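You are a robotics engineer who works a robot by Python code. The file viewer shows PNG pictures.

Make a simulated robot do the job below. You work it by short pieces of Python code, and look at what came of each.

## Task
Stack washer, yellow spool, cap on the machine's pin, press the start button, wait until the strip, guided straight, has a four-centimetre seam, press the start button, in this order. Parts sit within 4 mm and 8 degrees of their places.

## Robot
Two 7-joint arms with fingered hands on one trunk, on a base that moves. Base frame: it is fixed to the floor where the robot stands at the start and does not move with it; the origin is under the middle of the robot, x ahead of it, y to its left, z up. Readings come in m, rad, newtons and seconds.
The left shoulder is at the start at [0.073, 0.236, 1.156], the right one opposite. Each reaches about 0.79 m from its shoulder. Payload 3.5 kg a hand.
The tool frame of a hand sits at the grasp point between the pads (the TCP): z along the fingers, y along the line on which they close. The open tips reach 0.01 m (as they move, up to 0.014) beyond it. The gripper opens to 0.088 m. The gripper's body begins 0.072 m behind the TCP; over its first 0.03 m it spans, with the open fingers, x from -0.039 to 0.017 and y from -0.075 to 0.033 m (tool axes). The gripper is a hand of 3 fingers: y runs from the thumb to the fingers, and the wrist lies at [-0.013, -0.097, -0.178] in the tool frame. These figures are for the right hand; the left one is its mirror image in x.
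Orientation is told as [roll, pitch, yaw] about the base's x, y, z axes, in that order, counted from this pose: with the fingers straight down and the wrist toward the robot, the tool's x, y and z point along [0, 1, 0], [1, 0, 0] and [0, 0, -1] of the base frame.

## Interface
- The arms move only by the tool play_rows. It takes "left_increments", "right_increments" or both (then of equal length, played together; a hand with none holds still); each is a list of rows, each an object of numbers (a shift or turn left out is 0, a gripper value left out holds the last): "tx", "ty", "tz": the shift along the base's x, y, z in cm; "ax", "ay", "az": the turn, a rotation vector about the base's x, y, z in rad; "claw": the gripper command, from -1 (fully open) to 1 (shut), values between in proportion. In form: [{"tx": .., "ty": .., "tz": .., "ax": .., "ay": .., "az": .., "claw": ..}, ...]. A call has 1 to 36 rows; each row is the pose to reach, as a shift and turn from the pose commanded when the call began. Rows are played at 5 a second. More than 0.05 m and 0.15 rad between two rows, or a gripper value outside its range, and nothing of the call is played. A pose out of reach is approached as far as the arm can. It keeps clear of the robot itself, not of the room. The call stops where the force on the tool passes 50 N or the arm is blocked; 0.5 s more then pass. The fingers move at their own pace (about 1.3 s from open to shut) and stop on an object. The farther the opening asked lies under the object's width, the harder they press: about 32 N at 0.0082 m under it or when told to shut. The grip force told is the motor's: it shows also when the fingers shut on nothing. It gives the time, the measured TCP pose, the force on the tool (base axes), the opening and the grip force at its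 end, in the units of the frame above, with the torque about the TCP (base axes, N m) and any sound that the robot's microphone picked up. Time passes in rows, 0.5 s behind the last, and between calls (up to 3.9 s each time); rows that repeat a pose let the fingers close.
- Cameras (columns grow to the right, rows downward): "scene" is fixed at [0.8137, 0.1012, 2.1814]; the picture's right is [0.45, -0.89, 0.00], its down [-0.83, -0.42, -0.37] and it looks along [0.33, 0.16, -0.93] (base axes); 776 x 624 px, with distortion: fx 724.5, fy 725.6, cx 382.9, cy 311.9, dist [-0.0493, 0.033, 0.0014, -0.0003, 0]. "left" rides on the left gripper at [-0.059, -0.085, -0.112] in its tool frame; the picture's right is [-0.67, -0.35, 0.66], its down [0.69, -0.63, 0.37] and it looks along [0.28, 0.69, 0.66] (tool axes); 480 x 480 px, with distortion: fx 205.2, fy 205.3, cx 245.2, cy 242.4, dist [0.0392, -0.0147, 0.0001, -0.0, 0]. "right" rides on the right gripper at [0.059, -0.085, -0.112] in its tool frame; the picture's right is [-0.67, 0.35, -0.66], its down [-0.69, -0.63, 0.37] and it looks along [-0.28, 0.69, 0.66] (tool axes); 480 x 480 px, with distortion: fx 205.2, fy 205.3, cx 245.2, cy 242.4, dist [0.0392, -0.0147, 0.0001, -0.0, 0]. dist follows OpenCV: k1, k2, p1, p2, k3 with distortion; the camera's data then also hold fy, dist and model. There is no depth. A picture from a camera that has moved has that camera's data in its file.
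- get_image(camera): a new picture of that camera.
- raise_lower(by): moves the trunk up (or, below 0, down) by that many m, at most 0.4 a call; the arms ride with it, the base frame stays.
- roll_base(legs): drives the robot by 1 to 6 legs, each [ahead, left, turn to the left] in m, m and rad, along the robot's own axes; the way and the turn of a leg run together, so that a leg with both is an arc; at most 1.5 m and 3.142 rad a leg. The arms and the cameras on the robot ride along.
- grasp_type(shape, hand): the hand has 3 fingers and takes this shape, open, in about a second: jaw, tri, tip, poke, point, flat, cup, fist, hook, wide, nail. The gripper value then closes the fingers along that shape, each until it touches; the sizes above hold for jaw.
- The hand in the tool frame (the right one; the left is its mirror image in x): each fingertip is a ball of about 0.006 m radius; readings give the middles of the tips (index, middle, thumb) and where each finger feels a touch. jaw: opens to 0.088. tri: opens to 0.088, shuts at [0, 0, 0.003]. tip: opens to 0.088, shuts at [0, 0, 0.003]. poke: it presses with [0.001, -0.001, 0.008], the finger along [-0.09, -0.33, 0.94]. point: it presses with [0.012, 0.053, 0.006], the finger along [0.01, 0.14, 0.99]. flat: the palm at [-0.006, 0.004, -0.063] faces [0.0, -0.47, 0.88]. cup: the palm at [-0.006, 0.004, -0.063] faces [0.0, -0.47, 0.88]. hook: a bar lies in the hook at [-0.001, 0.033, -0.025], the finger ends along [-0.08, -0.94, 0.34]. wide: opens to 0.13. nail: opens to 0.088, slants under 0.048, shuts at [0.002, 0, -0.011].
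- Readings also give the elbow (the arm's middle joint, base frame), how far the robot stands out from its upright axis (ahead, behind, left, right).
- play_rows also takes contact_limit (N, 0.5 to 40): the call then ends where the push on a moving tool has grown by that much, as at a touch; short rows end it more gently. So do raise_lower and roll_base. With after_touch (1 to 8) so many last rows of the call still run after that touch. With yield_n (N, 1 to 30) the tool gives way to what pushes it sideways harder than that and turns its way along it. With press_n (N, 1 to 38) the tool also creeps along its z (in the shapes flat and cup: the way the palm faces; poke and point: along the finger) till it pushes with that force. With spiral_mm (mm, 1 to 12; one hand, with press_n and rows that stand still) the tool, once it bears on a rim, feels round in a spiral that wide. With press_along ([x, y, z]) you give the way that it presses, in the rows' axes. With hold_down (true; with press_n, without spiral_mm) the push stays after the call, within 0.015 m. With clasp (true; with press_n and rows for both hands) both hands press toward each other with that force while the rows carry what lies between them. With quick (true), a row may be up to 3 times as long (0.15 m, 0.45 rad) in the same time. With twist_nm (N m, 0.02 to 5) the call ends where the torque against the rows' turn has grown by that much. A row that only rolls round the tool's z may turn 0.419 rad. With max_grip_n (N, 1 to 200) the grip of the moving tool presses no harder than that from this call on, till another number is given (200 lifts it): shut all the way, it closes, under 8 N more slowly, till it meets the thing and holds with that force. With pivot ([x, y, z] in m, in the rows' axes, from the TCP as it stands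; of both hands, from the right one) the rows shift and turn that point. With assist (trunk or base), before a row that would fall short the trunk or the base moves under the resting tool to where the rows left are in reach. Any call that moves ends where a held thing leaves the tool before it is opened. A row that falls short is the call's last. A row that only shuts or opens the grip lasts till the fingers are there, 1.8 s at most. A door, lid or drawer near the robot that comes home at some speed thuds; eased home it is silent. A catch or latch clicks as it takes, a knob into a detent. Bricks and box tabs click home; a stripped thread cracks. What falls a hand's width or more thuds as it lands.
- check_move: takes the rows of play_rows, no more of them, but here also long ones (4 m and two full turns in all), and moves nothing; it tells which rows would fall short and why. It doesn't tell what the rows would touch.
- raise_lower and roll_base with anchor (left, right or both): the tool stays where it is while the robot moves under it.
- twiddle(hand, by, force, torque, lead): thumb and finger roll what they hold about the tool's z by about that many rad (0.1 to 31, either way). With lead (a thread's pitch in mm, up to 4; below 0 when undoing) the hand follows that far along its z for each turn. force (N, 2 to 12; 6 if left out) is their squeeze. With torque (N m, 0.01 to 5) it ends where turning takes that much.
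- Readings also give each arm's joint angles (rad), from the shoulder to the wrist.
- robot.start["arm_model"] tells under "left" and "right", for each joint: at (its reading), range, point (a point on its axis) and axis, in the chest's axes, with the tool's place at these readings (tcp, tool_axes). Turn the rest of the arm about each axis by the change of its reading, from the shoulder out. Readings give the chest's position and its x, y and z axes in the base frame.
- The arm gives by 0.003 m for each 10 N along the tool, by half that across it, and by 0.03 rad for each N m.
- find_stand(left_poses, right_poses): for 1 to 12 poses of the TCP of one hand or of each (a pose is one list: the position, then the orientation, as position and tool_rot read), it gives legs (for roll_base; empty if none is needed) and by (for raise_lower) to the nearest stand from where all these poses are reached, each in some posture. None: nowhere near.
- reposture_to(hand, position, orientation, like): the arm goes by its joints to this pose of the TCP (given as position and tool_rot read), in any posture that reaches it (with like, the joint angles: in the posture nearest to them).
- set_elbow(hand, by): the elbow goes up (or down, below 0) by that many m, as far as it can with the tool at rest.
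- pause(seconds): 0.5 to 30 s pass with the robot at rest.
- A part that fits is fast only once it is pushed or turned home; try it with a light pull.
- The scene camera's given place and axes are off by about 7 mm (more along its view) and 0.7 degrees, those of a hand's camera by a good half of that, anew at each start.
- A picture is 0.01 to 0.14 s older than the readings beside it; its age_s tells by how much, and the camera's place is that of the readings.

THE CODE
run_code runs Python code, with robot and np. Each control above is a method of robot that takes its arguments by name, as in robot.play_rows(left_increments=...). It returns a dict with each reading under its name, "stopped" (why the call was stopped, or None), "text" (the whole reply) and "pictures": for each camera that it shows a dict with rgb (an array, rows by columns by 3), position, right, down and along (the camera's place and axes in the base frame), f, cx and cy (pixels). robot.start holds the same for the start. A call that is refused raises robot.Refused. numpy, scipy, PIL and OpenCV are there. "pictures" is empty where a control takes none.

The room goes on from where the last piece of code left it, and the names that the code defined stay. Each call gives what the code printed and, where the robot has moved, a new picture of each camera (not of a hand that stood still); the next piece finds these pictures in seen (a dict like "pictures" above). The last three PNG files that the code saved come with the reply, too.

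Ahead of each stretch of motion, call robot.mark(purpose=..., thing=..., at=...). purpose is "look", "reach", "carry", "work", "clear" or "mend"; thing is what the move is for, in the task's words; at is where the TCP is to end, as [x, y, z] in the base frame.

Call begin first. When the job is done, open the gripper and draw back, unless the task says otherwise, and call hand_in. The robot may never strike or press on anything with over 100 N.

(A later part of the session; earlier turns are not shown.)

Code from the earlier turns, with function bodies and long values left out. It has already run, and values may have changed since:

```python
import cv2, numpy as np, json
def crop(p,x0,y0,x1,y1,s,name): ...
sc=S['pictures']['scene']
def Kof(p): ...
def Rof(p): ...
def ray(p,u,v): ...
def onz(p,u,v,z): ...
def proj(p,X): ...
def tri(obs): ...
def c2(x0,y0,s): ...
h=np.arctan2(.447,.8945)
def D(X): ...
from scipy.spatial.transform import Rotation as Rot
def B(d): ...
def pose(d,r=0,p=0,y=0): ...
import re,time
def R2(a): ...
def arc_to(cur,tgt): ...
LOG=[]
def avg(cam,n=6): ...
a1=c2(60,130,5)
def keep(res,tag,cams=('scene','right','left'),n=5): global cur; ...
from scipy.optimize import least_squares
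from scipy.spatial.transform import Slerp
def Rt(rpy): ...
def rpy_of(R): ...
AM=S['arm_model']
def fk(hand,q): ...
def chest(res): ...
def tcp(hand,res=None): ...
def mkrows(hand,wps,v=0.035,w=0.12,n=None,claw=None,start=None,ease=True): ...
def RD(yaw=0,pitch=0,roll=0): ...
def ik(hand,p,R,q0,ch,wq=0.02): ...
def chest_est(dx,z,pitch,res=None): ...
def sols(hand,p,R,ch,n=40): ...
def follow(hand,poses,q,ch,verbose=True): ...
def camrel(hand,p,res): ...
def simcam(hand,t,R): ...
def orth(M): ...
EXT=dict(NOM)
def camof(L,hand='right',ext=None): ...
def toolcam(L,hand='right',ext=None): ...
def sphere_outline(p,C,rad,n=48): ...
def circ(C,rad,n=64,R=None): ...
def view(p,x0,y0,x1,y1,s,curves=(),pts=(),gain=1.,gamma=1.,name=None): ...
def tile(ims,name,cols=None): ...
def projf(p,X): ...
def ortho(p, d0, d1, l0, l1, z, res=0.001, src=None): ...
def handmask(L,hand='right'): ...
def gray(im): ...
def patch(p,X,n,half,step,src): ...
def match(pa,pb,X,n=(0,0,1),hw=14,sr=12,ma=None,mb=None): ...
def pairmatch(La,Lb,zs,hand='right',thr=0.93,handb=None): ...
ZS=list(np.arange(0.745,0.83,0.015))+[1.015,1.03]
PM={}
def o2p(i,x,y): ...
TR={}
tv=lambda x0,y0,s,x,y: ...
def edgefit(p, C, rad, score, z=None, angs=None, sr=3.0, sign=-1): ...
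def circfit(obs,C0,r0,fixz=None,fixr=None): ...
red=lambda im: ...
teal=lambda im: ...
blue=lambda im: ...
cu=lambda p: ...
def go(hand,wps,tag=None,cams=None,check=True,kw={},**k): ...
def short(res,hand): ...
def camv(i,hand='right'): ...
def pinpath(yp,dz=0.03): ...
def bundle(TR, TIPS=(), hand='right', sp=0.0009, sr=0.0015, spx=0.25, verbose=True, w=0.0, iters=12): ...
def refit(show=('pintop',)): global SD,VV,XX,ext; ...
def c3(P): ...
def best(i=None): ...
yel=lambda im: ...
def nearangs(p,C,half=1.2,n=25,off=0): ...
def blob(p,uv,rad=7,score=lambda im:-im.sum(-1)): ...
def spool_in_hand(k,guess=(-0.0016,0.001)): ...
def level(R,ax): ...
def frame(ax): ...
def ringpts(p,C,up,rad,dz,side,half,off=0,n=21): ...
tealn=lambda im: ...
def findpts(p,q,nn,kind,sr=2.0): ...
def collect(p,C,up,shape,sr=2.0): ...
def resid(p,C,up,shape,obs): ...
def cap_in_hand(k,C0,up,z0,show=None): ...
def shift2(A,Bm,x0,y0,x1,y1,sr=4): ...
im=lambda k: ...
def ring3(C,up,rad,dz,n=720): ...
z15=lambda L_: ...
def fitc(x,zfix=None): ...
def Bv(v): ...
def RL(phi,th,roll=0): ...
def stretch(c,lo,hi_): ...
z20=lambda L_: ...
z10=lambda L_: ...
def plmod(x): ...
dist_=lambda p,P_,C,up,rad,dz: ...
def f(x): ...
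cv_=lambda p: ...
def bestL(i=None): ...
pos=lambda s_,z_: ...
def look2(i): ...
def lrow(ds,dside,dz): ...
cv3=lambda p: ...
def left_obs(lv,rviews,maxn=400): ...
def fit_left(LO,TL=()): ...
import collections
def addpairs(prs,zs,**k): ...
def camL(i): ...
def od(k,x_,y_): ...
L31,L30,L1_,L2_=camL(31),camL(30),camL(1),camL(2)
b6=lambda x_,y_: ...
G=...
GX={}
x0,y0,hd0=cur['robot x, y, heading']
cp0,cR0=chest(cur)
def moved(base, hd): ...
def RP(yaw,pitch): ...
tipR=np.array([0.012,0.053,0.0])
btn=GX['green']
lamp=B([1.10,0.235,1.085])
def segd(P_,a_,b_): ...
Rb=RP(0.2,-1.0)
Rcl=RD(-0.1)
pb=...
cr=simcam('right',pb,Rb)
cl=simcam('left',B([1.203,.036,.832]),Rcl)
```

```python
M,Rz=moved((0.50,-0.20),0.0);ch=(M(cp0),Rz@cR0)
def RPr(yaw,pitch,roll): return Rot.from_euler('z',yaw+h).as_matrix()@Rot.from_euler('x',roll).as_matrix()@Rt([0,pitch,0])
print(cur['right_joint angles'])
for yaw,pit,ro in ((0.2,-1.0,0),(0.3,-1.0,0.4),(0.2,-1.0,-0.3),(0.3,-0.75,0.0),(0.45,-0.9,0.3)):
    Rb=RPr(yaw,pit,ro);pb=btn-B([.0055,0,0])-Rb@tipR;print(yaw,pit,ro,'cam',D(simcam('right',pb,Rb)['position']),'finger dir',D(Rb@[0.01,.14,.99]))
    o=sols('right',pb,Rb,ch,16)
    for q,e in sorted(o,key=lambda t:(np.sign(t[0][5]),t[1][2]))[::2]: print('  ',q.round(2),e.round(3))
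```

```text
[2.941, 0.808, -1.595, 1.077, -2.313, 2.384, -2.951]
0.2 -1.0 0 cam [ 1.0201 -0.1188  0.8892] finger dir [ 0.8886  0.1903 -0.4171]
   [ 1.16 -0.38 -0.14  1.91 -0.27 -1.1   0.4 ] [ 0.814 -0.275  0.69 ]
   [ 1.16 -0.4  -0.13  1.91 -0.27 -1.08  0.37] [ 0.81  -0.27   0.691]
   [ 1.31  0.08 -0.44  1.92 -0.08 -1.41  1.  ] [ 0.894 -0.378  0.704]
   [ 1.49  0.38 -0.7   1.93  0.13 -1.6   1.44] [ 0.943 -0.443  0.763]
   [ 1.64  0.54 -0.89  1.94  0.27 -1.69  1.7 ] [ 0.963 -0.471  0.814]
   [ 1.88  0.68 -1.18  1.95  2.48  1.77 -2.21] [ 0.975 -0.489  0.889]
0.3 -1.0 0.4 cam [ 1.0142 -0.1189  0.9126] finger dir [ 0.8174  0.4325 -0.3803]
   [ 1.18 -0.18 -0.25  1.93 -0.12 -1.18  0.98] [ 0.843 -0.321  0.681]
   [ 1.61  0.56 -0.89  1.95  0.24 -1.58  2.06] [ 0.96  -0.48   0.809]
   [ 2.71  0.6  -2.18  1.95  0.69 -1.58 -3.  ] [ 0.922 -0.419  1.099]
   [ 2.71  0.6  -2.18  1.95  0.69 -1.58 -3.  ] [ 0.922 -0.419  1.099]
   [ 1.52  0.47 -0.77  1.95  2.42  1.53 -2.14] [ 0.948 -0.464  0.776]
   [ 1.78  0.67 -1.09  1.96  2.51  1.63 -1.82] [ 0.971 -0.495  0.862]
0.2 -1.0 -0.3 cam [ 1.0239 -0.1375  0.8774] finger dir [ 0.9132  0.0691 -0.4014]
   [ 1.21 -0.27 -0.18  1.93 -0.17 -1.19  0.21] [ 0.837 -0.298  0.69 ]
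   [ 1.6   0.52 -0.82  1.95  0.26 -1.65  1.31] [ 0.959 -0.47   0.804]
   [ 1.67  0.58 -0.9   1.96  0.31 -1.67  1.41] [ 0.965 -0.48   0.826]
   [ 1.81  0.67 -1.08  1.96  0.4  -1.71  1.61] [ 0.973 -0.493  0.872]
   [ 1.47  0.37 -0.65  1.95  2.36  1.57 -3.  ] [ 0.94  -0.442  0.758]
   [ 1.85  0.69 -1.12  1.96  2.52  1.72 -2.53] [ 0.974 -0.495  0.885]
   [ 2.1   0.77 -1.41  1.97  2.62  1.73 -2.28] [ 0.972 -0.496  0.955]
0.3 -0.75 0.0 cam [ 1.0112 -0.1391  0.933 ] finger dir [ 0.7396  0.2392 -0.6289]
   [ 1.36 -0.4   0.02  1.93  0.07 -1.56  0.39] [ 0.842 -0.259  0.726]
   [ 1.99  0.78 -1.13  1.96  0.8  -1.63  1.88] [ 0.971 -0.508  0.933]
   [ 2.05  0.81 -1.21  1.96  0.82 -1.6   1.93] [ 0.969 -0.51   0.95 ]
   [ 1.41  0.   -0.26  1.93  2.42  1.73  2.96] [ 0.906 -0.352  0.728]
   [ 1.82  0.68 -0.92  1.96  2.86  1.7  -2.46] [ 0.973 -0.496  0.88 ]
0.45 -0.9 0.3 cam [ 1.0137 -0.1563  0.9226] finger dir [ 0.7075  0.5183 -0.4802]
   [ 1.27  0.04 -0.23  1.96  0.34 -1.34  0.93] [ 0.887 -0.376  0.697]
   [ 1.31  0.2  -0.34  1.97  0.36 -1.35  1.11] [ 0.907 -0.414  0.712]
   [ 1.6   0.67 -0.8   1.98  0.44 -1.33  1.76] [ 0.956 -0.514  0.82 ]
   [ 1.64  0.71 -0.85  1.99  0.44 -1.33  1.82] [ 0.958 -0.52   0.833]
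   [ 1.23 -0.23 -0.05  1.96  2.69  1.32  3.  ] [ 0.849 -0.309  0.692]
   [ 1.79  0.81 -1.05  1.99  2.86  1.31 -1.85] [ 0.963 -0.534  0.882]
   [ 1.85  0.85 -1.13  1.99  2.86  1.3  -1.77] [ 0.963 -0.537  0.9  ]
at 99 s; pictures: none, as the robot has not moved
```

```python
def ikm(hand,p,R,q0,ch,marg=0.12):
    cp,cR=ch;lim=np.array(AM[hand]['range'])+[marg,-marg]
    def f(q):
        pp,RR,_=fk(hand,q);return np.r_[(cp+cR@pp-p)*10,Rot.from_matrix(cR@RR@R.T).as_rotvec()*2,0.01*(q-q0)]
    s=least_squares(f,np.clip(q0,lim[:,0]+1e-3,lim[:,1]-1e-3),bounds=(lim[:,0],lim[:,1]));return s.x,np.linalg.norm(s.fun[:6])
def chest_at(base,hd,lvl):
    u=lvl/-0.2;b_=B([*base,0]);a_=hd+h;dx=0.0167+u*0.098
    return np.array([b_[0]+dx*np.cos(a_),b_[1]+dx*np.sin(a_),1.148-u*0.233]),Rot.from_euler('ZY',[a_,0.143+u*0.343]).as_matrix()
q0=np.array([2.3,0.9,-1.5,1.9,-2.5,1.6,-1.9])
for base,hd,lvl in (((0.50,-0.20),0,-0.2),((0.55,-0.2),0,-0.1),((0.6,-0.2),0,0.0)):
    ch=chest_at(base,hd,lvl);print('==',base,lvl)
    for yaw,ro in ((0.0,0),(0.3,0),(0.5,0),(0.3,0.3),(0.3,-0.3)):
        best_=None
        for pit in np.arange(-0.4,-1.35,-0.1):
            Rb=RPr(yaw,pit,ro);q,e=ikm('right',btn-B([.0055,0,0])-Rb@tipR,Rb,q0,ch)
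            if e<0.01: best_=(round(pit,2),q.round(2),D(ch[0]+ch[1]@fk('right',q)[2][3]).round(2),D(Rb@[0.01,.14,.99]).round(2))
        print(yaw,ro,best_)
```

```text
== (0.5, -0.2) -0.2
0.0 0 (np.float64(-0.7), array([ 2.81,  0.56, -2.03,  1.82, -2.74,  1.53, -1.47]), array([ 0.9 , -0.4 ,  1.13]), array([ 0.74,  0.01, -0.67]))
0.3 0 (np.float64(-0.6), array([ 2.66,  0.84, -1.86,  1.9 , -2.74,  1.19, -1.65]), array([ 0.91, -0.48,  1.1 ]), array([ 0.64,  0.21, -0.74]))
0.5 0 (np.float64(-0.6), array([ 2.33,  0.98, -1.51,  1.91, -2.74,  1.05, -1.98]), array([ 0.94, -0.54,  1.03]), array([ 0.59,  0.33, -0.74]))
0.3 0.3 (np.float64(-0.5), array([ 2.26,  0.92, -1.35,  1.89, -2.72,  1.28, -1.83]), array([ 0.95, -0.52,  1.01]), array([ 0.5 ,  0.41, -0.76]))
0.3 -0.3 (np.float64(-0.6), array([ 2.68,  0.78, -1.86,  1.87, -2.74,  1.32, -1.97]), array([ 0.91, -0.47,  1.1 ]), array([ 0.71,  0.  , -0.71]))
== (0.55, -0.2) -0.1
0.0 0 (np.float64(-0.8), array([ 2.7 ,  0.06, -2.45,  1.79, -2.74,  1.42, -0.78]), array([ 0.87, -0.27,  1.21]), array([ 0.81,  0.01, -0.59]))
0.3 0 (np.float64(-0.4), array([ 2.27,  0.73, -1.82,  1.88, -2.74,  1.18, -1.65]), array([ 0.95, -0.47,  1.17]), array([ 0.49,  0.16, -0.86]))
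0.5 0 (np.float64(-0.4), array([ 2.01,  0.85, -1.54,  1.88, -2.74,  1.05, -1.99]), array([ 0.96, -0.53,  1.11]), array([ 0.45,  0.26, -0.86]))
0.3 0.3 None
0.3 -0.3 (np.float64(-0.5), array([ 2.59,  0.48, -2.22,  1.87, -2.74,  1.14, -1.45]), array([ 0.91, -0.39,  1.23]), array([ 0.64, -0.04, -0.77]))
== (0.6, -0.2) 0.0
0.0 0 (np.float64(-0.6), array([ 2.29, -0.04, -2.42,  1.66, -2.74,  1.33, -0.76]), array([ 0.91, -0.27,  1.27]), array([ 0.67,  0.01, -0.74]))
0.3 0 None
0.5 0 None
0.3 0.3 None
0.3 -0.3 (np.float64(-0.4), array([ 2.33,  0.15, -2.4 ,  1.74, -2.74,  1.03, -1.12]), array([ 0.92, -0.31,  1.3 ]), array([ 0.56, -0.08, -0.82]))
at 99 s; pictures: none, as the robot has not moved
```

```python
for base,hd in (((0.50,-0.20),0),((0.46,-0.20),0),((0.48,-0.26),0),((0.48,-0.14),0),((0.48,-0.22),0.2),((0.5,-0.26),0.3),((0.46,-0.2),-0.15)):
    M,Rz=moved(base,hd);ch=(M(cp0),Rz@cR0);out=[]
    for yaw in (0.0,0.25):
        best_=None
        for pit in np.arange(-0.4,-1.35,-0.05):
            Rb=RPr(yaw,pit,0);q,e=ikm('right',btn-B([.0055,0,0])-Rb@tipR,Rb,q0,ch,0.15)
            if e<0.01: best_=(float(round(pit,2)),q.round(2).tolist(),D(ch[0]+ch[1]@fk('right',q)[2][3]).round(2).tolist())
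        out.append(best_)
    ql_,e=ikm('left',B([1.25,.036,.832]),Rcl,np.array([1.8,1.1,-.85,1.4,1.64,-1.6,1.0]),ch)
    print(base,hd,out,'left j4',ql_[3].round(2),round(e,3))
print('head now',D(onz(LOG[-1]['pics']['scene'],405,392,1.25)),D(onz(LOG[-1]['pics']['scene'],313,463,1.25)),D(onz(LOG[-1]['pics']['scene'],450,445,1.25)))
```

```text
(0.5, -0.2) 0 [(-0.65, [2.77, 0.59, -1.95, 1.8, -2.71, 1.55, -1.56], [0.91, -0.41, 1.12]), (-0.6, [2.73, 0.79, -1.93, 1.9, -2.71, 1.22, -1.59], [0.91, -0.47, 1.11])] left j4 1.38 0.0
(0.46, -0.2) 0 [(-0.7, [2.77, 0.54, -2.06, 1.68, -2.71, 1.41, -1.48], [0.87, -0.4, 1.11]), (-0.65, [2.82, 0.68, -2.15, 1.76, -2.71, 1.0, -1.35], [0.86, -0.44, 1.13])] left j4 1.12 0.0
(0.48, -0.26) 0 [(-0.8, [2.81, 0.31, -2.1, 1.56, -2.71, 1.48, -1.4], [0.87, -0.39, 1.11]), (-0.65, [2.71, 0.58, -1.94, 1.67, -2.71, 1.2, -1.54], [0.9, -0.47, 1.1])] left j4 1.21 0.0
(0.48, -0.14) 0 [(-0.6, [2.74, 0.79, -1.96, 1.88, -2.71, 1.46, -1.63], [0.89, -0.41, 1.11]), (-0.6, [2.82, 0.91, -2.12, 1.95, -2.71, 1.02, -1.47], [0.87, -0.45, 1.13])] left j4 1.26 0.0
(0.48, -0.22) 0.2 [(-0.6, [2.77, 0.84, -2.01, 1.92, -2.71, 1.63, -1.63], [0.93, -0.42, 1.12]), (-0.55, [2.66, 1.06, -1.89, 2.0, -2.71, 1.35, -1.76], [0.94, -0.48, 1.09])] left j4 0.88 0.0
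(0.5, -0.26) 0.3 [(-0.6, [2.81, 0.85, -2.04, 1.98, -2.71, 1.75, -1.63], [0.96, -0.42, 1.13]), (-0.55, [2.76, 1.07, -1.98, 2.08, -2.71, 1.46, -1.71], [0.97, -0.48, 1.11])] left j4 0.8 0.0
(0.46, -0.2) -0.15 [(-0.8, [2.79, 0.27, -2.1, 1.47, -2.71, 1.3, -1.35], [0.83, -0.37, 1.1]), (-0.7, [2.81, 0.43, -2.14, 1.56, -2.71, 0.9, -1.24], [0.83, -0.42, 1.12])] left j4 1.32 0.0
head now [ 1.0286 -0.3025  1.25  ] [ 0.935  -0.1837  1.25  ] [ 0.9581 -0.3598  1.25  ]
at 99 s; pictures: none, as the robot has not moved
```

```python
tb=B([0.49,-0.25,0]);leg=arc_to(cur['robot x, y, heading'],[tb[0],tb[1],h]);print(leg)
tl,Rl=tcp('left');tr,Rr=tcp('right')
ptsW={'Ltcp':tl,'Lknuckle':tl+Rl@[.02,.04,-.06],'Lthumb':tl+Rl@[0,-.046,-.05],'Lwrist':tl+Rl@[.013,-.097,-.178],'Lelbow':np.array(cur['left_elbow']),'Rfing':tr+Rr@[0,.05,.009],'Rthumb':tr+Rr@[0,-.05,.009]}
for u in (0,.15,.3,.5,.75,1):
    w=leg[2]*u;d=R2(hd0+w/2)@np.array(leg[:2])*u*np.sinc(w/2/np.pi);Rz=Rot.from_euler('z',w).as_matrix()
    print(u,{k:D(np.r_[np.array([x0,y0])+d,0]+Rz@(v-[x0,y0,0])).round(3).tolist() for k,v in ptsW.items()})
```

```text
[-0.1684979219406928, 0.30797265478471303, -0.7205760045911733]
0 {'Ltcp': [1.217, -0.09, 1.108], 'Lknuckle': [1.251, -0.024, 1.107], 'Lthumb': [1.165, -0.046, 1.102], 'Lwrist': [1.101, 0.076, 1.092], 'Lelbow': [0.892, 0.069, 0.895], 'Rfing': [1.3, -0.13, 1.12], 'Rthumb': [1.208, -0.169, 1.125]}
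0.15 {'Ltcp': [1.207, -0.122, 1.108], 'Lknuckle': [1.248, -0.06, 1.107], 'Lthumb': [1.16, -0.073, 1.102], 'Lwrist': [1.109, 0.055, 1.092], 'Lelbow': [0.901, 0.072, 0.895], 'Rfing': [1.286, -0.171, 1.12], 'Rthumb': [1.19, -0.2, 1.125]}
0.3 {'Ltcp': [1.194, -0.153, 1.108], 'Lknuckle': [1.242, -0.095, 1.107], 'Lthumb': [1.153, -0.099, 1.102], 'Lwrist': [1.116, 0.034, 1.092], 'Lelbow': [0.911, 0.073, 0.895], 'Rfing': [1.267, -0.21, 1.12], 'Rthumb': [1.169, -0.228, 1.125]}
0.5 {'Ltcp': [1.171, -0.191, 1.108], 'Lknuckle': [1.227, -0.141, 1.107], 'Lthumb': [1.139, -0.132, 1.102], 'Lwrist': [1.121, 0.005, 1.092], 'Lelbow': [0.923, 0.073, 0.895], 'Rfing': [1.235, -0.258, 1.12], 'Rthumb': [1.136, -0.262, 1.125]}
0.75 {'Ltcp': [1.136, -0.234, 1.108], 'Lknuckle': [1.199, -0.194, 1.107], 'Lthumb': [1.114, -0.169, 1.102], 'Lwrist': [1.122, -0.032, 1.092], 'Lelbow': [0.939, 0.07, 0.895], 'Rfing': [1.187, -0.311, 1.12], 'Rthumb': [1.088, -0.297, 1.125]}
1 {'Ltcp': [1.093, -0.269, 1.108], 'Lknuckle': [1.163, -0.242, 1.107], 'Lthumb': [1.084, -0.202, 1.102], 'Lwrist': [1.116, -0.068, 1.092], 'Lelbow': [0.954, 0.065, 0.895], 'Rfing': [1.13, -0.355, 1.12], 'Rthumb': [1.035, -0.323, 1.125]}
at 99 s; pictures: none, as the robot has not moved
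```

```python
robot.mark(purpose='reach',thing='strip',at=[float(v) for v in B([1.203,.036,.833])])
Rv=RD(0.62);sl=Slerp([0,1],Rot.from_matrix([Rl,Rv]))
wpl=[(B([1.16,-0.035,1.115]),sl(0.08).as_matrix()),(B([1.08,0.02,1.08]),sl(0.5).as_matrix()),(B([1.03,0.04,1.01]),Rv)]
follow('left',[tcp('left')]+wpl,cur['left_joint angles'],chest(cur))
res=go('left',wpl,'leftfront',cams=('left',),w=0.125)
if res and res['stopped'] is None:
    res=robot.roll_base(legs=[leg]);keep(res,'sewstand');short(res,'left');short(res,'right');print(res['robot x, y, heading'],D([*res['robot x, y, heading'][:2],0]),res['robot x, y, heading'][2]-h)
```

```text
[ 1.16  -0.035  1.115] [ 1.79  0.93 -0.31  1.42  2.52 -1.31  1.09] 0.0 0.0 [0.841 0.098 0.913] 0.075
[1.08 0.02 1.08] [ 1.97  1.29 -0.5   1.54  2.53 -1.75  1.32] 0.0 0.0 [0.753 0.109 0.984] 0.102
[1.03 0.04 1.01] [ 2.24  1.4  -0.85  1.91  2.38 -2.21  1.72] 0.0 0.0 [0.727 0.096 1.029] 0.096
t 102.5 stopped None D [1.0306 0.042  1.0095] rot [-0.004, -0.004, 1.083] F [-0.8, -0.3, 0.5] M [0.01, 0.03, -0.05] w 0.0 gf 0.1
    left_fingertips: [[-0.0024, 0.0002, 0.0024], [0.0081, -0.0029, -0.0386], [-0.0053, -0.0032, -0.0353]]
    left_joint angles: [2.253, 1.408, -0.859, 1.913, 2.379, -2.204, 1.723]
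    left_elbow: [0.6048, 0.4048, 1.0302]
    left joints allow a turn about the tool's z of: [1.222, -1.047]
18 rows; err mm [-0.4  2.1 -0.5] view 38
t 105.2 stopped None D [ 1.0468 -0.0518  1.0107] rot [-0.004, -0.001, 0.351] F [-1.0, 0.2, -0.5] M [0.02, -0.01, 0.03] w 0.0 gf 0.0
    left_fingertips: [[-0.0024, 0.0002, 0.0024], [0.0081, -0.0029, -0.0386], [-0.0053, -0.0032, -0.0353]]
    left_joint angles: [2.253, 1.408, -0.86, 1.913, 2.382, -2.206, 1.723]
    left_elbow: [0.6776, 0.5535, 1.0286]
t 105.2 stopped None D [ 1.0851 -0.3434  1.1308] rot [-0.035, 0.045, 0.131] F [0.1, 0.9, 0.3] M [0.02, -0.01, 0.0] w 0.0826 gf 0.1
    right_fingertips: [[0.005, 0.0494, 0.0022], [-0.0097, 0.0494, 0.0034], [0.0007, -0.0498, 0.0008]]
    right_joint angles: [2.941, 0.808, -1.595, 1.075, -2.313, 2.384, -2.953]
    right_elbow: [0.9863, -0.082, 1.1656]
[0.5567, -0.0016, 0.449] [ 0.4973 -0.2503  0.    ] -0.014423995408826606
at 105 s; pictures: scene, right, left
```

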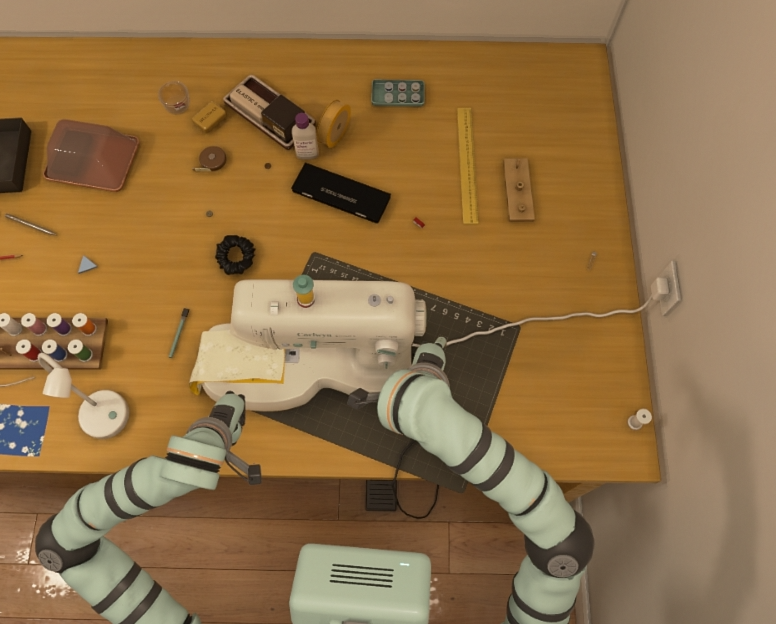

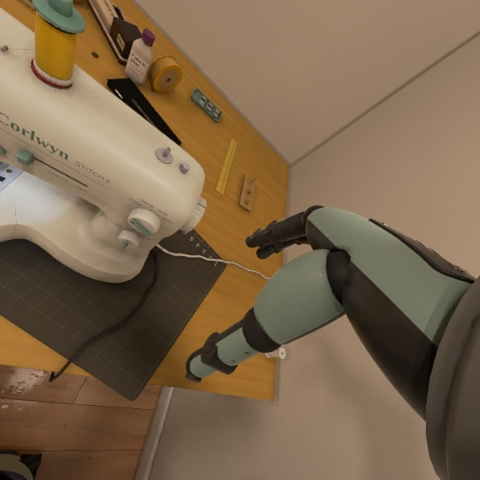

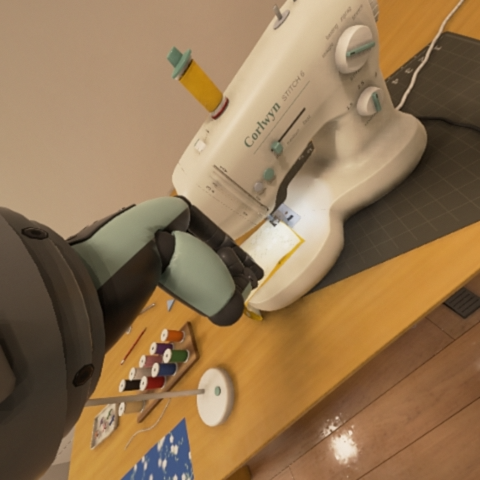

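```python
Rcl=RD(-0.1)
tl,Rl=bestL();tr,Rr=best()
for yaw,pit in ((0.05,-0.7),(0.0,-0.8)):
    Rb=RPr(yaw,pit,0);pb=btn-B([.0055,0,0])-Rb@tipR
    wr=[(B([1.09,-0.25,1.02]),Slerp([0,1],Rot.from_matrix([Rr,Rb]))(0.45).as_matrix()),(pb+B([-.06,-.015,0.008]),Rb),(pb+B([-.035,0,0]),Rb)]
    wl=[(B([1.13,0.01,0.93]),Rcl),(B([1.20,0.036,0.862]),Rcl)]
    rr=mkrows('right',wr+[(pb+B([.006,0,0]),Rb)],start=(tr,Rr));rl=mkrows('left',wl,n=len(rr),start=(tl,Rl))
    print(yaw,pit,len(rr),robot.check_move(right_increments=rr,left_increments=rl)['text'])
    follow('right',[(tr,Rr)]+wr,cur['right_joint angles'],chest(cur))
follow('left',[(tl,Rl)]+wl,cur['left_joint angles'],chest(cur));
```

```text
0.05 -0.7 14 every row is in reach
left fingertips at the last pose, as now bent (base frame): [[1.06, 0.566, 0.859], [1.053, 0.574, 0.901], [1.057, 0.562, 0.897]]
right fingertips at the last pose, as now bent (base frame): [[1.137, 0.411, 0.942], [1.146, 0.398, 0.942], [1.073, 0.369, 0.879]]
[ 1.09 -0.25  1.02] [ 2.67  0.79 -1.38  1.67 -2.56  2.1  -2.32] 0.0 0.0 [ 0.902 -0.521  1.112] -0.531
[ 1.096 -0.162  0.92 ] [ 2.74  0.54 -1.79  1.9  -2.86  1.78 -1.65] 0.0 0.0 [ 0.902 -0.445  1.112] -0.517
[ 1.121 -0.147  0.912] [ 2.7   0.49 -1.81  1.78 -2.86  1.71 -1.65] 0.0 0.0 [ 0.91  -0.432  1.098] -0.444
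0.0 -0.8 14 every row is in reach
left fingertips at the last pose, as now bent (base frame): [[1.06, 0.566, 0.859], [1.053, 0.574, 0.901], [1.057, 0.562, 0.897]]
right fingertips at the last pose, as now bent (base frame): [[1.137, 0.411, 0.941], [1.145, 0.398, 0.942], [1.077, 0.375, 0.871]]
[ 1.09 -0.25  1.02] [ 2.68  0.79 -1.4   1.69 -2.6   2.12 -2.28] 0.0 0.0 [ 0.9   -0.518  1.115] -0.531
[ 1.099 -0.16   0.916] [ 2.84  0.44 -1.94  1.88 -2.86  1.8  -1.49] 0.0 0.0 [ 0.881 -0.412  1.128] -0.513
[ 1.124 -0.145  0.908] [ 2.79  0.39 -1.96  1.76 -2.86  1.73 -1.5 ] 0.0 0.0 [ 0.891 -0.4    1.112] -0.41
[1.13 0.01 0.93] [ 1.86  1.43 -0.73  1.78  2.02 -1.91  1.32] 0.0 0.0 [0.86  0.214 0.969] 0.197
[1.2   0.036 0.862] [ 1.69  1.31 -0.71  1.57  1.78 -1.7   1.05] 0.0 0.0 [0.882 0.201 0.928] 0.201
at 105 s; pictures: scene
```

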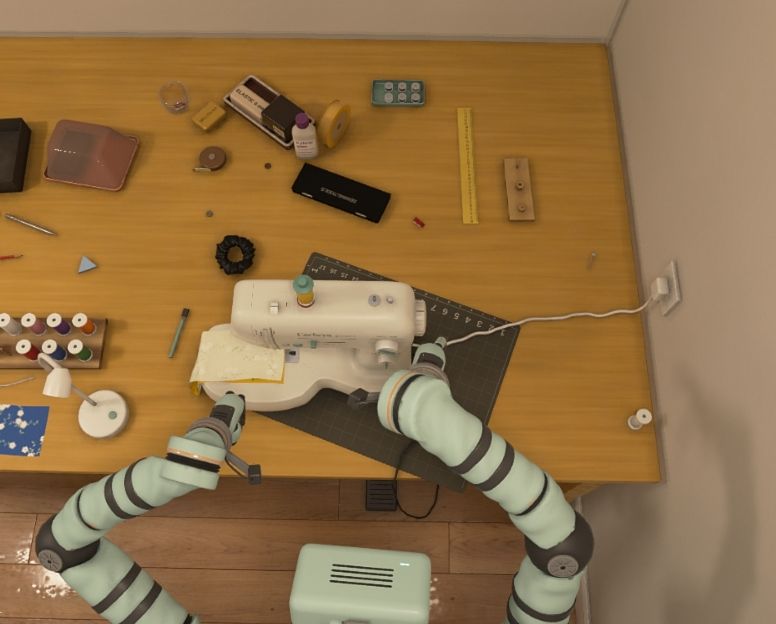

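```python
res=robot.grasp_type(shape='jaw',hand='left');res=robot.grasp_type(shape='point',hand='right');keep(res,'shapes',('left','right'),n=2);short(res,'right');short(res,'left')
tl,Rl=bestL();tr,Rr=best();tipR=np.array(res['right_fingertips'][0]);print(tipR)
Rb=RPr(0.05,-0.72,0);pb=btn-B([.0055,0,0])-Rb@tipR
wr=[(B([1.09,-0.25,1.02]),Slerp([0,1],Rot.from_matrix([Rr,Rb]))(0.45).as_matrix()),(pb+B([-.06,-.015,0.008]),Rb),(pb+B([-.035,0,0]),Rb)]
wl=[(B([1.12,0.015,0.94]),Rcl),(B([1.18,0.04,0.875]),Rcl)]
rr=mkrows('right',wr,start=(tr,Rr),v=0.03);rl=mkrows('left',wl,n=len(rr),start=(tl,Rl));rl[-1]['claw']=0.55
tx=robot.check_move(right_increments=rr,left_increments=rl)['text'];print(tx)
if tx.startswith('every'):
    robot.mark(purpose='reach',thing='start button and strip',at=[float(v) for v in pb])
    r1=robot.play_rows(right_increments=rr,left_increments=rl)
    TT=[time.time()];gs=[]
    for k in range(5): gs.append(robot.get_image(camera='left')['pictures']['left']);TT.append(time.time())
    print(r1['time'],r1['left_grip_width'],np.diff(TT),[q['age_s'] for q in gs])
    keep(r1,'pre');short(r1,'left');short(r1,'right')
    tile([view(q,200,190,320,370,3,gamma=.7) for q in gs+[LOG[-1]['pics']['left']]],'a.png',3)
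```

```text
t 107.7 stopped None D [ 1.0847 -0.3458  1.1299] rot [-0.035, 0.045, 0.131] F [-0.6, 0.1, -0.4] M [-0.03, -0.01, 0.0] w 0.0 gf 0.0
    right_fingertips: [[0.0112, 0.0554, -0.0013], [-0.0079, -0.0058, -0.0454], [0.0151, 0.0271, -0.0225]]
    right_joint angles: [2.941, 0.808, -1.595, 1.075, -2.313, 2.382, -2.953]
    right_elbow: [0.9875, -0.0835, 1.1636]
t 107.7 stopped None D [ 1.0478 -0.0525  1.01  ] rot [-0.004, -0.001, 0.351] F [-0.3, 0.5, -0.2] M [0.0, 0.0, -0.01] w 0.0828 gf 0.1
    left_fingertips: [[-0.0049, 0.0488, 0.0019], [0.0089, 0.0496, 0.0035], [-0.0002, -0.05, 0.0014]]
    left_joint angles: [2.253, 1.408, -0.86, 1.911, 2.382, -2.206, 1.723]
    left_elbow: [0.6776, 0.5535, 1.0286]
[ 0.0112  0.0554 -0.0013]
every row is in reach
left fingertips at the last pose, as now bent (base frame): [[1.085, 0.576, 0.873], [1.081, 0.589, 0.872], [0.991, 0.545, 0.874]]
right fingertips at the last pose, as now bent (base frame): [[1.097, 0.401, 0.946], [1.041, 0.347, 0.939], [1.065, 0.387, 0.945]]
111.0 0.0504 [1.0036 0.7903 0.8677 0.7255 0.7483] [0.105, 0.125, 0.101, 0.121, 0.118]
t 111.0 stopped None D [1.1797 0.0398 0.8735] rot [0.002, -0.001, 0.366] F [-0.3, 0.0, -0.5] M [-0.01, -0.04, -0.03] w 0.0504 gf 0.0
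    left_fingertips: [[-0.0055, 0.0319, 0.0045], [0.0091, 0.0339, 0.003], [-0.0001, -0.0313, 0.0028]]
    left_joint angles: [1.705, 1.384, -0.705, 1.655, 1.84, -1.73, 1.105]
    left_elbow: [0.6777, 0.5763, 0.9378]
    left joints allow a turn about the tool's z of: [1.571, -1.92]
t 111.0 stopped None D [ 1.1205 -0.1452  0.9084] rot [-0.005, -0.718, 0.518] F [-0.9, 0.7, -0.5] M [-0.01, -0.01, -0.03] w 0.0 gf 0.1
    right_fingertips: [[0.0118, 0.0531, 0.0003], [-0.0076, -0.0065, -0.0481], [0.0146, 0.0257, -0.0229]]
    right_joint angles: [2.735, 0.478, -1.843, 1.794, -2.855, 1.714, -1.611]
    right_elbow: [0.9961, 0.0218, 1.1042]
    right joints allow a turn about the tool's z of: [1.222, -1.222]
at 111 s; pictures: scene, right, left, a.png
```

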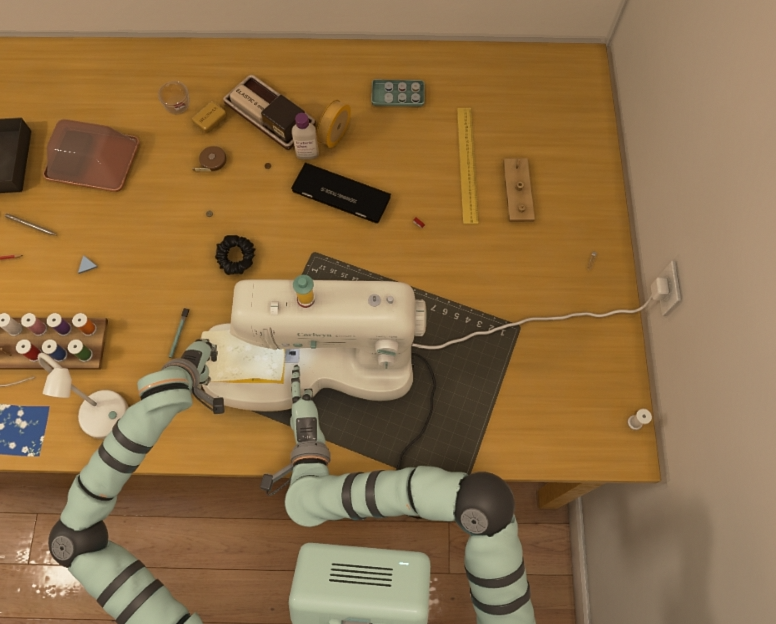

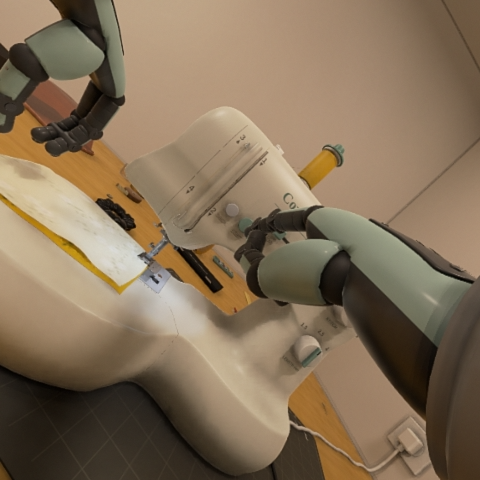

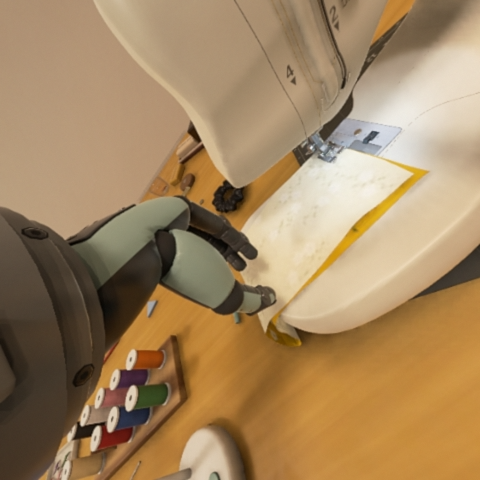

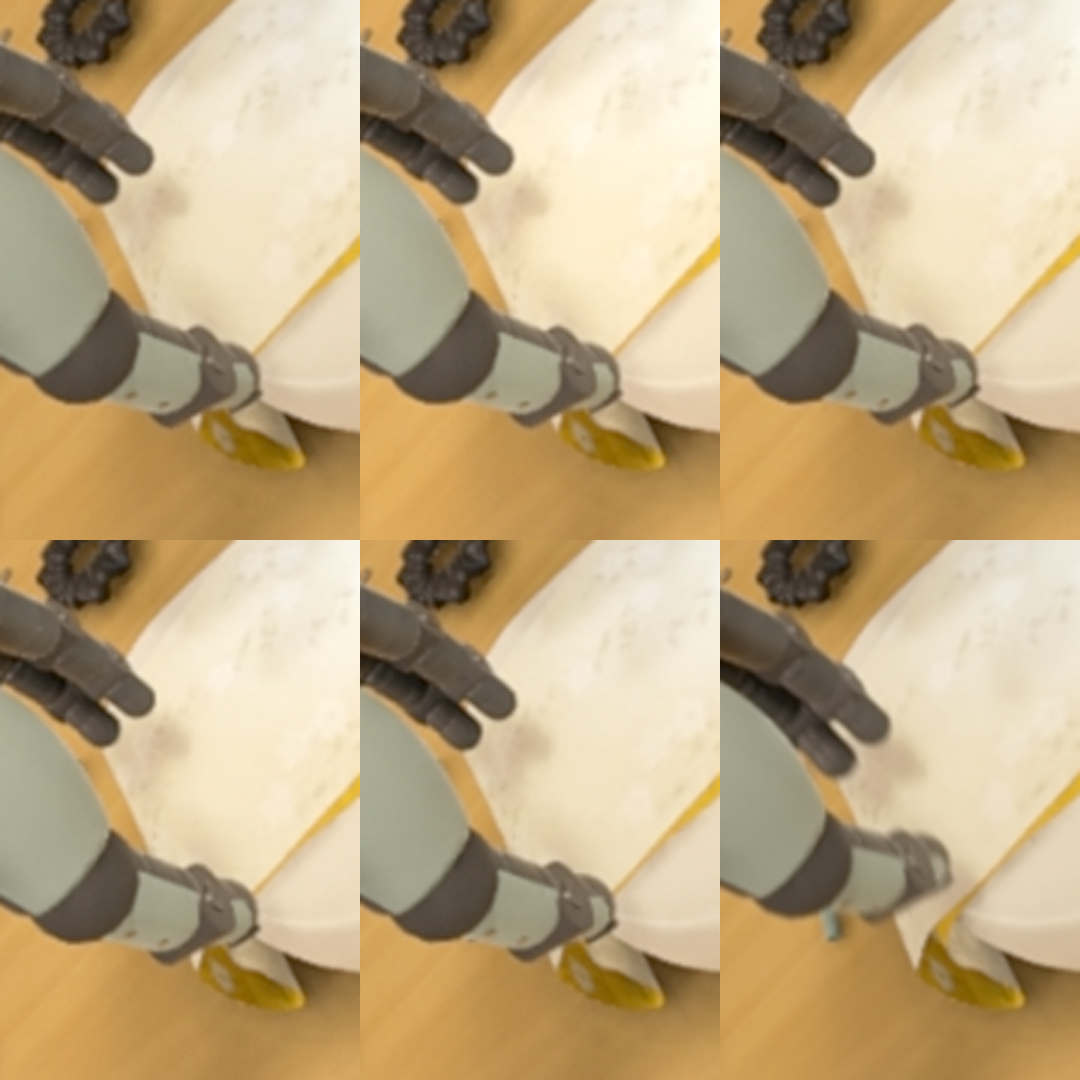

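```python
i=len(LOG)-1;LOG[i]['pics']['right']=avg('right',10);LOG[i]['pics']['left']=avg('left',10)
def camR(i):
    t,R=best(i);ct,cRr=EXT['right'];M=cRr@R.T;p=dict(LOG[i]['pics']['right']);p.update(position=t+R@ct,right=M[0],down=M[1],along=M[2]);return p
pr,pl=camR(i),camL(i);fd=B([1,0,0])
tr,Rr=best();ball=tr+Rr@np.array(cur['right_fingertips'][0]);print(D(ball))
tile([view(pr,210,185,300,265,10,[projf(pr,ring3(GX['green'],fd,.009,0)),projf(pr,ring3(GX['grey'],fd,.007,0)),sphere_outline(pr,ball,.0055)],gamma=.7),view(pr,210,185,300,265,10,gamma=.7)],'a.png')
tile([view(pl,285,105,405,195,8,gamma=1.5),view(pr,115,220,200,305,8,gamma=1.2)],'b.png')
tile([(255*(ortho(q,1.14,1.30,-0.14,0.09,0.8245,0.00025)[0]/255.)**2.5).astype(np.uint8) for q in (pl,pr)],'c.png')
```

```text
right pos spread [0. 0. 0.] img sd 4.78983719498642
left pos spread [0. 0. 0.] img sd 6.756833853849937
[ 1.1594 -0.1319  0.9427]
at 112 s; pictures: a.png, b.png, c.png
```

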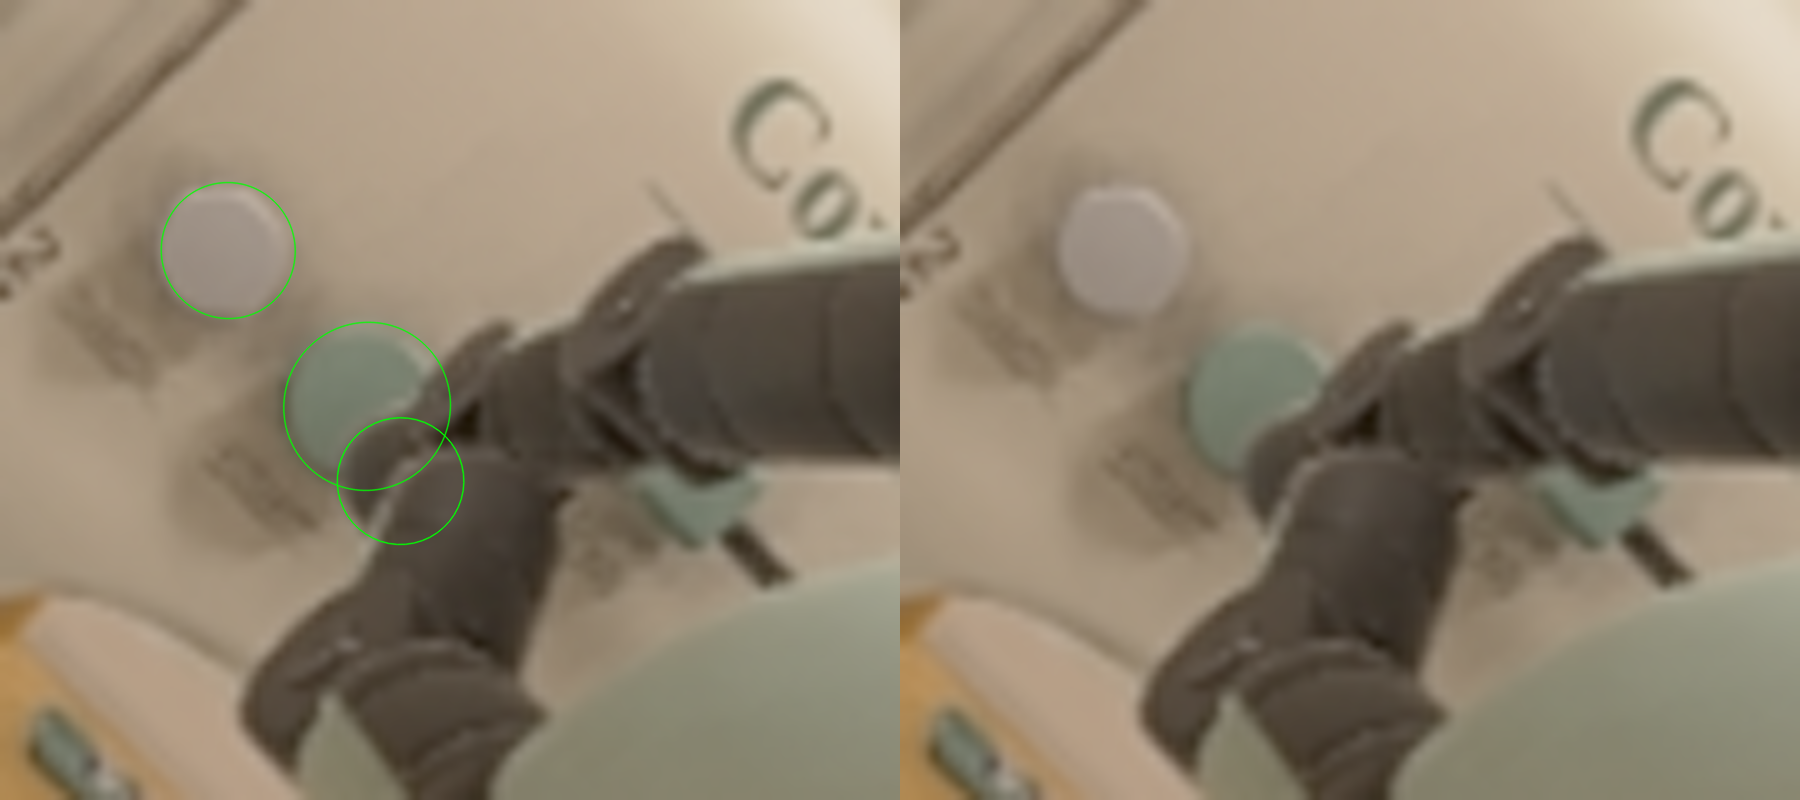

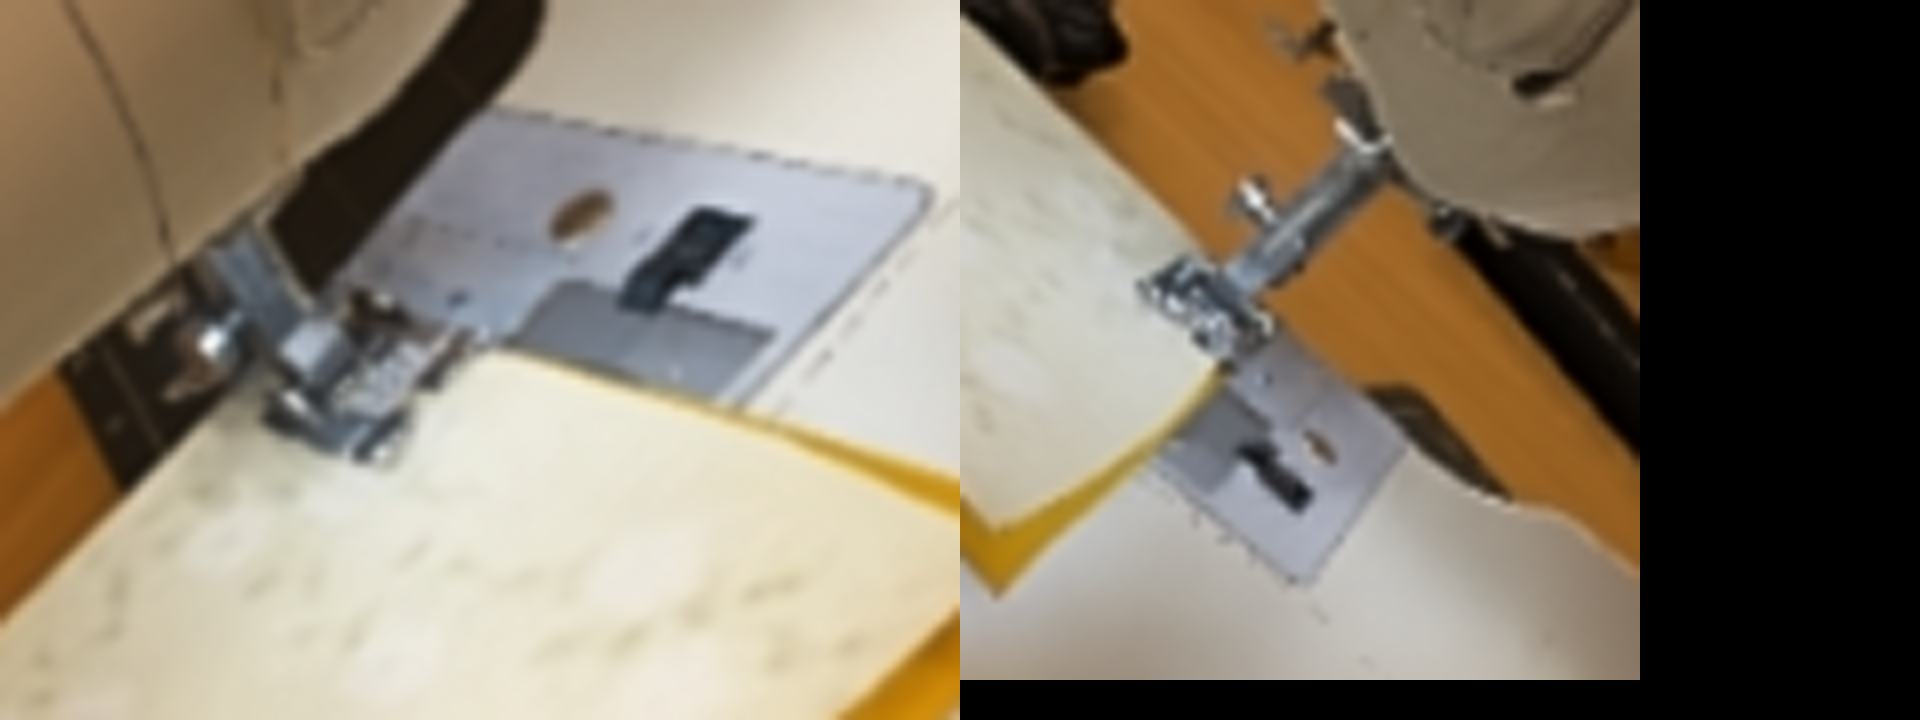

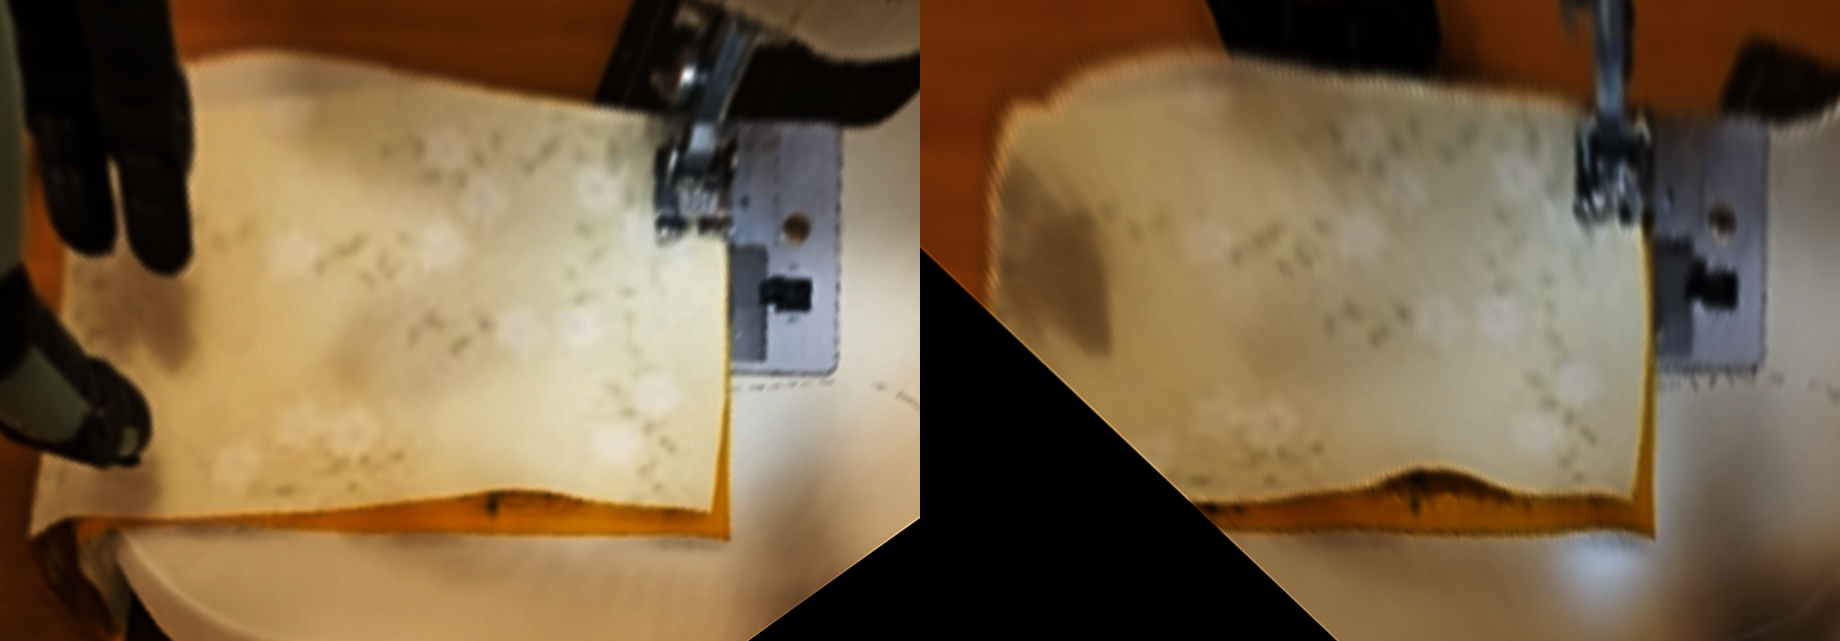

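```python
def front(p,l0,l1,z0,z1,dep,res_=0.0001):
    ll=np.arange(l1,l0,-res_);zz=np.arange(z1,z0,-res_);Lg,Zg=np.meshgrid(ll,zz)
    X=np.stack([dep*np.cos(h)-Lg*np.sin(h),dep*np.sin(h)+Lg*np.cos(h),Zg],-1);uv=projf(p,X).astype(np.float32)
    return cv2.remap(p['rgb'],uv[...,0],uv[...,1],cv2.INTER_LANCZOS4)
LOG[i]['pics']['right']=avg('right',30);pr=camR(i)
ims=[]
for q in (pr,camL(39),camL(31)):
    c=front(q,-0.15,-0.095,0.922,0.958,1.205,0.00007);g_=gray(c);lo,hi_=np.percentile(g_[300:],[8,97]);ims.append(stretch(c,lo-10,hi_+25))
tile(ims,'a.png',2)
ims=[ortho(camv(k),1.17,1.33,-0.38,0.02,1.025,0.0003)[0] for k in (2,8,16)]
tile(ims,'b.png',1)
```

```text
right pos spread [0. 0. 0.] img sd 5.649968029301785
at 112 s; pictures: a.png, b.png
```

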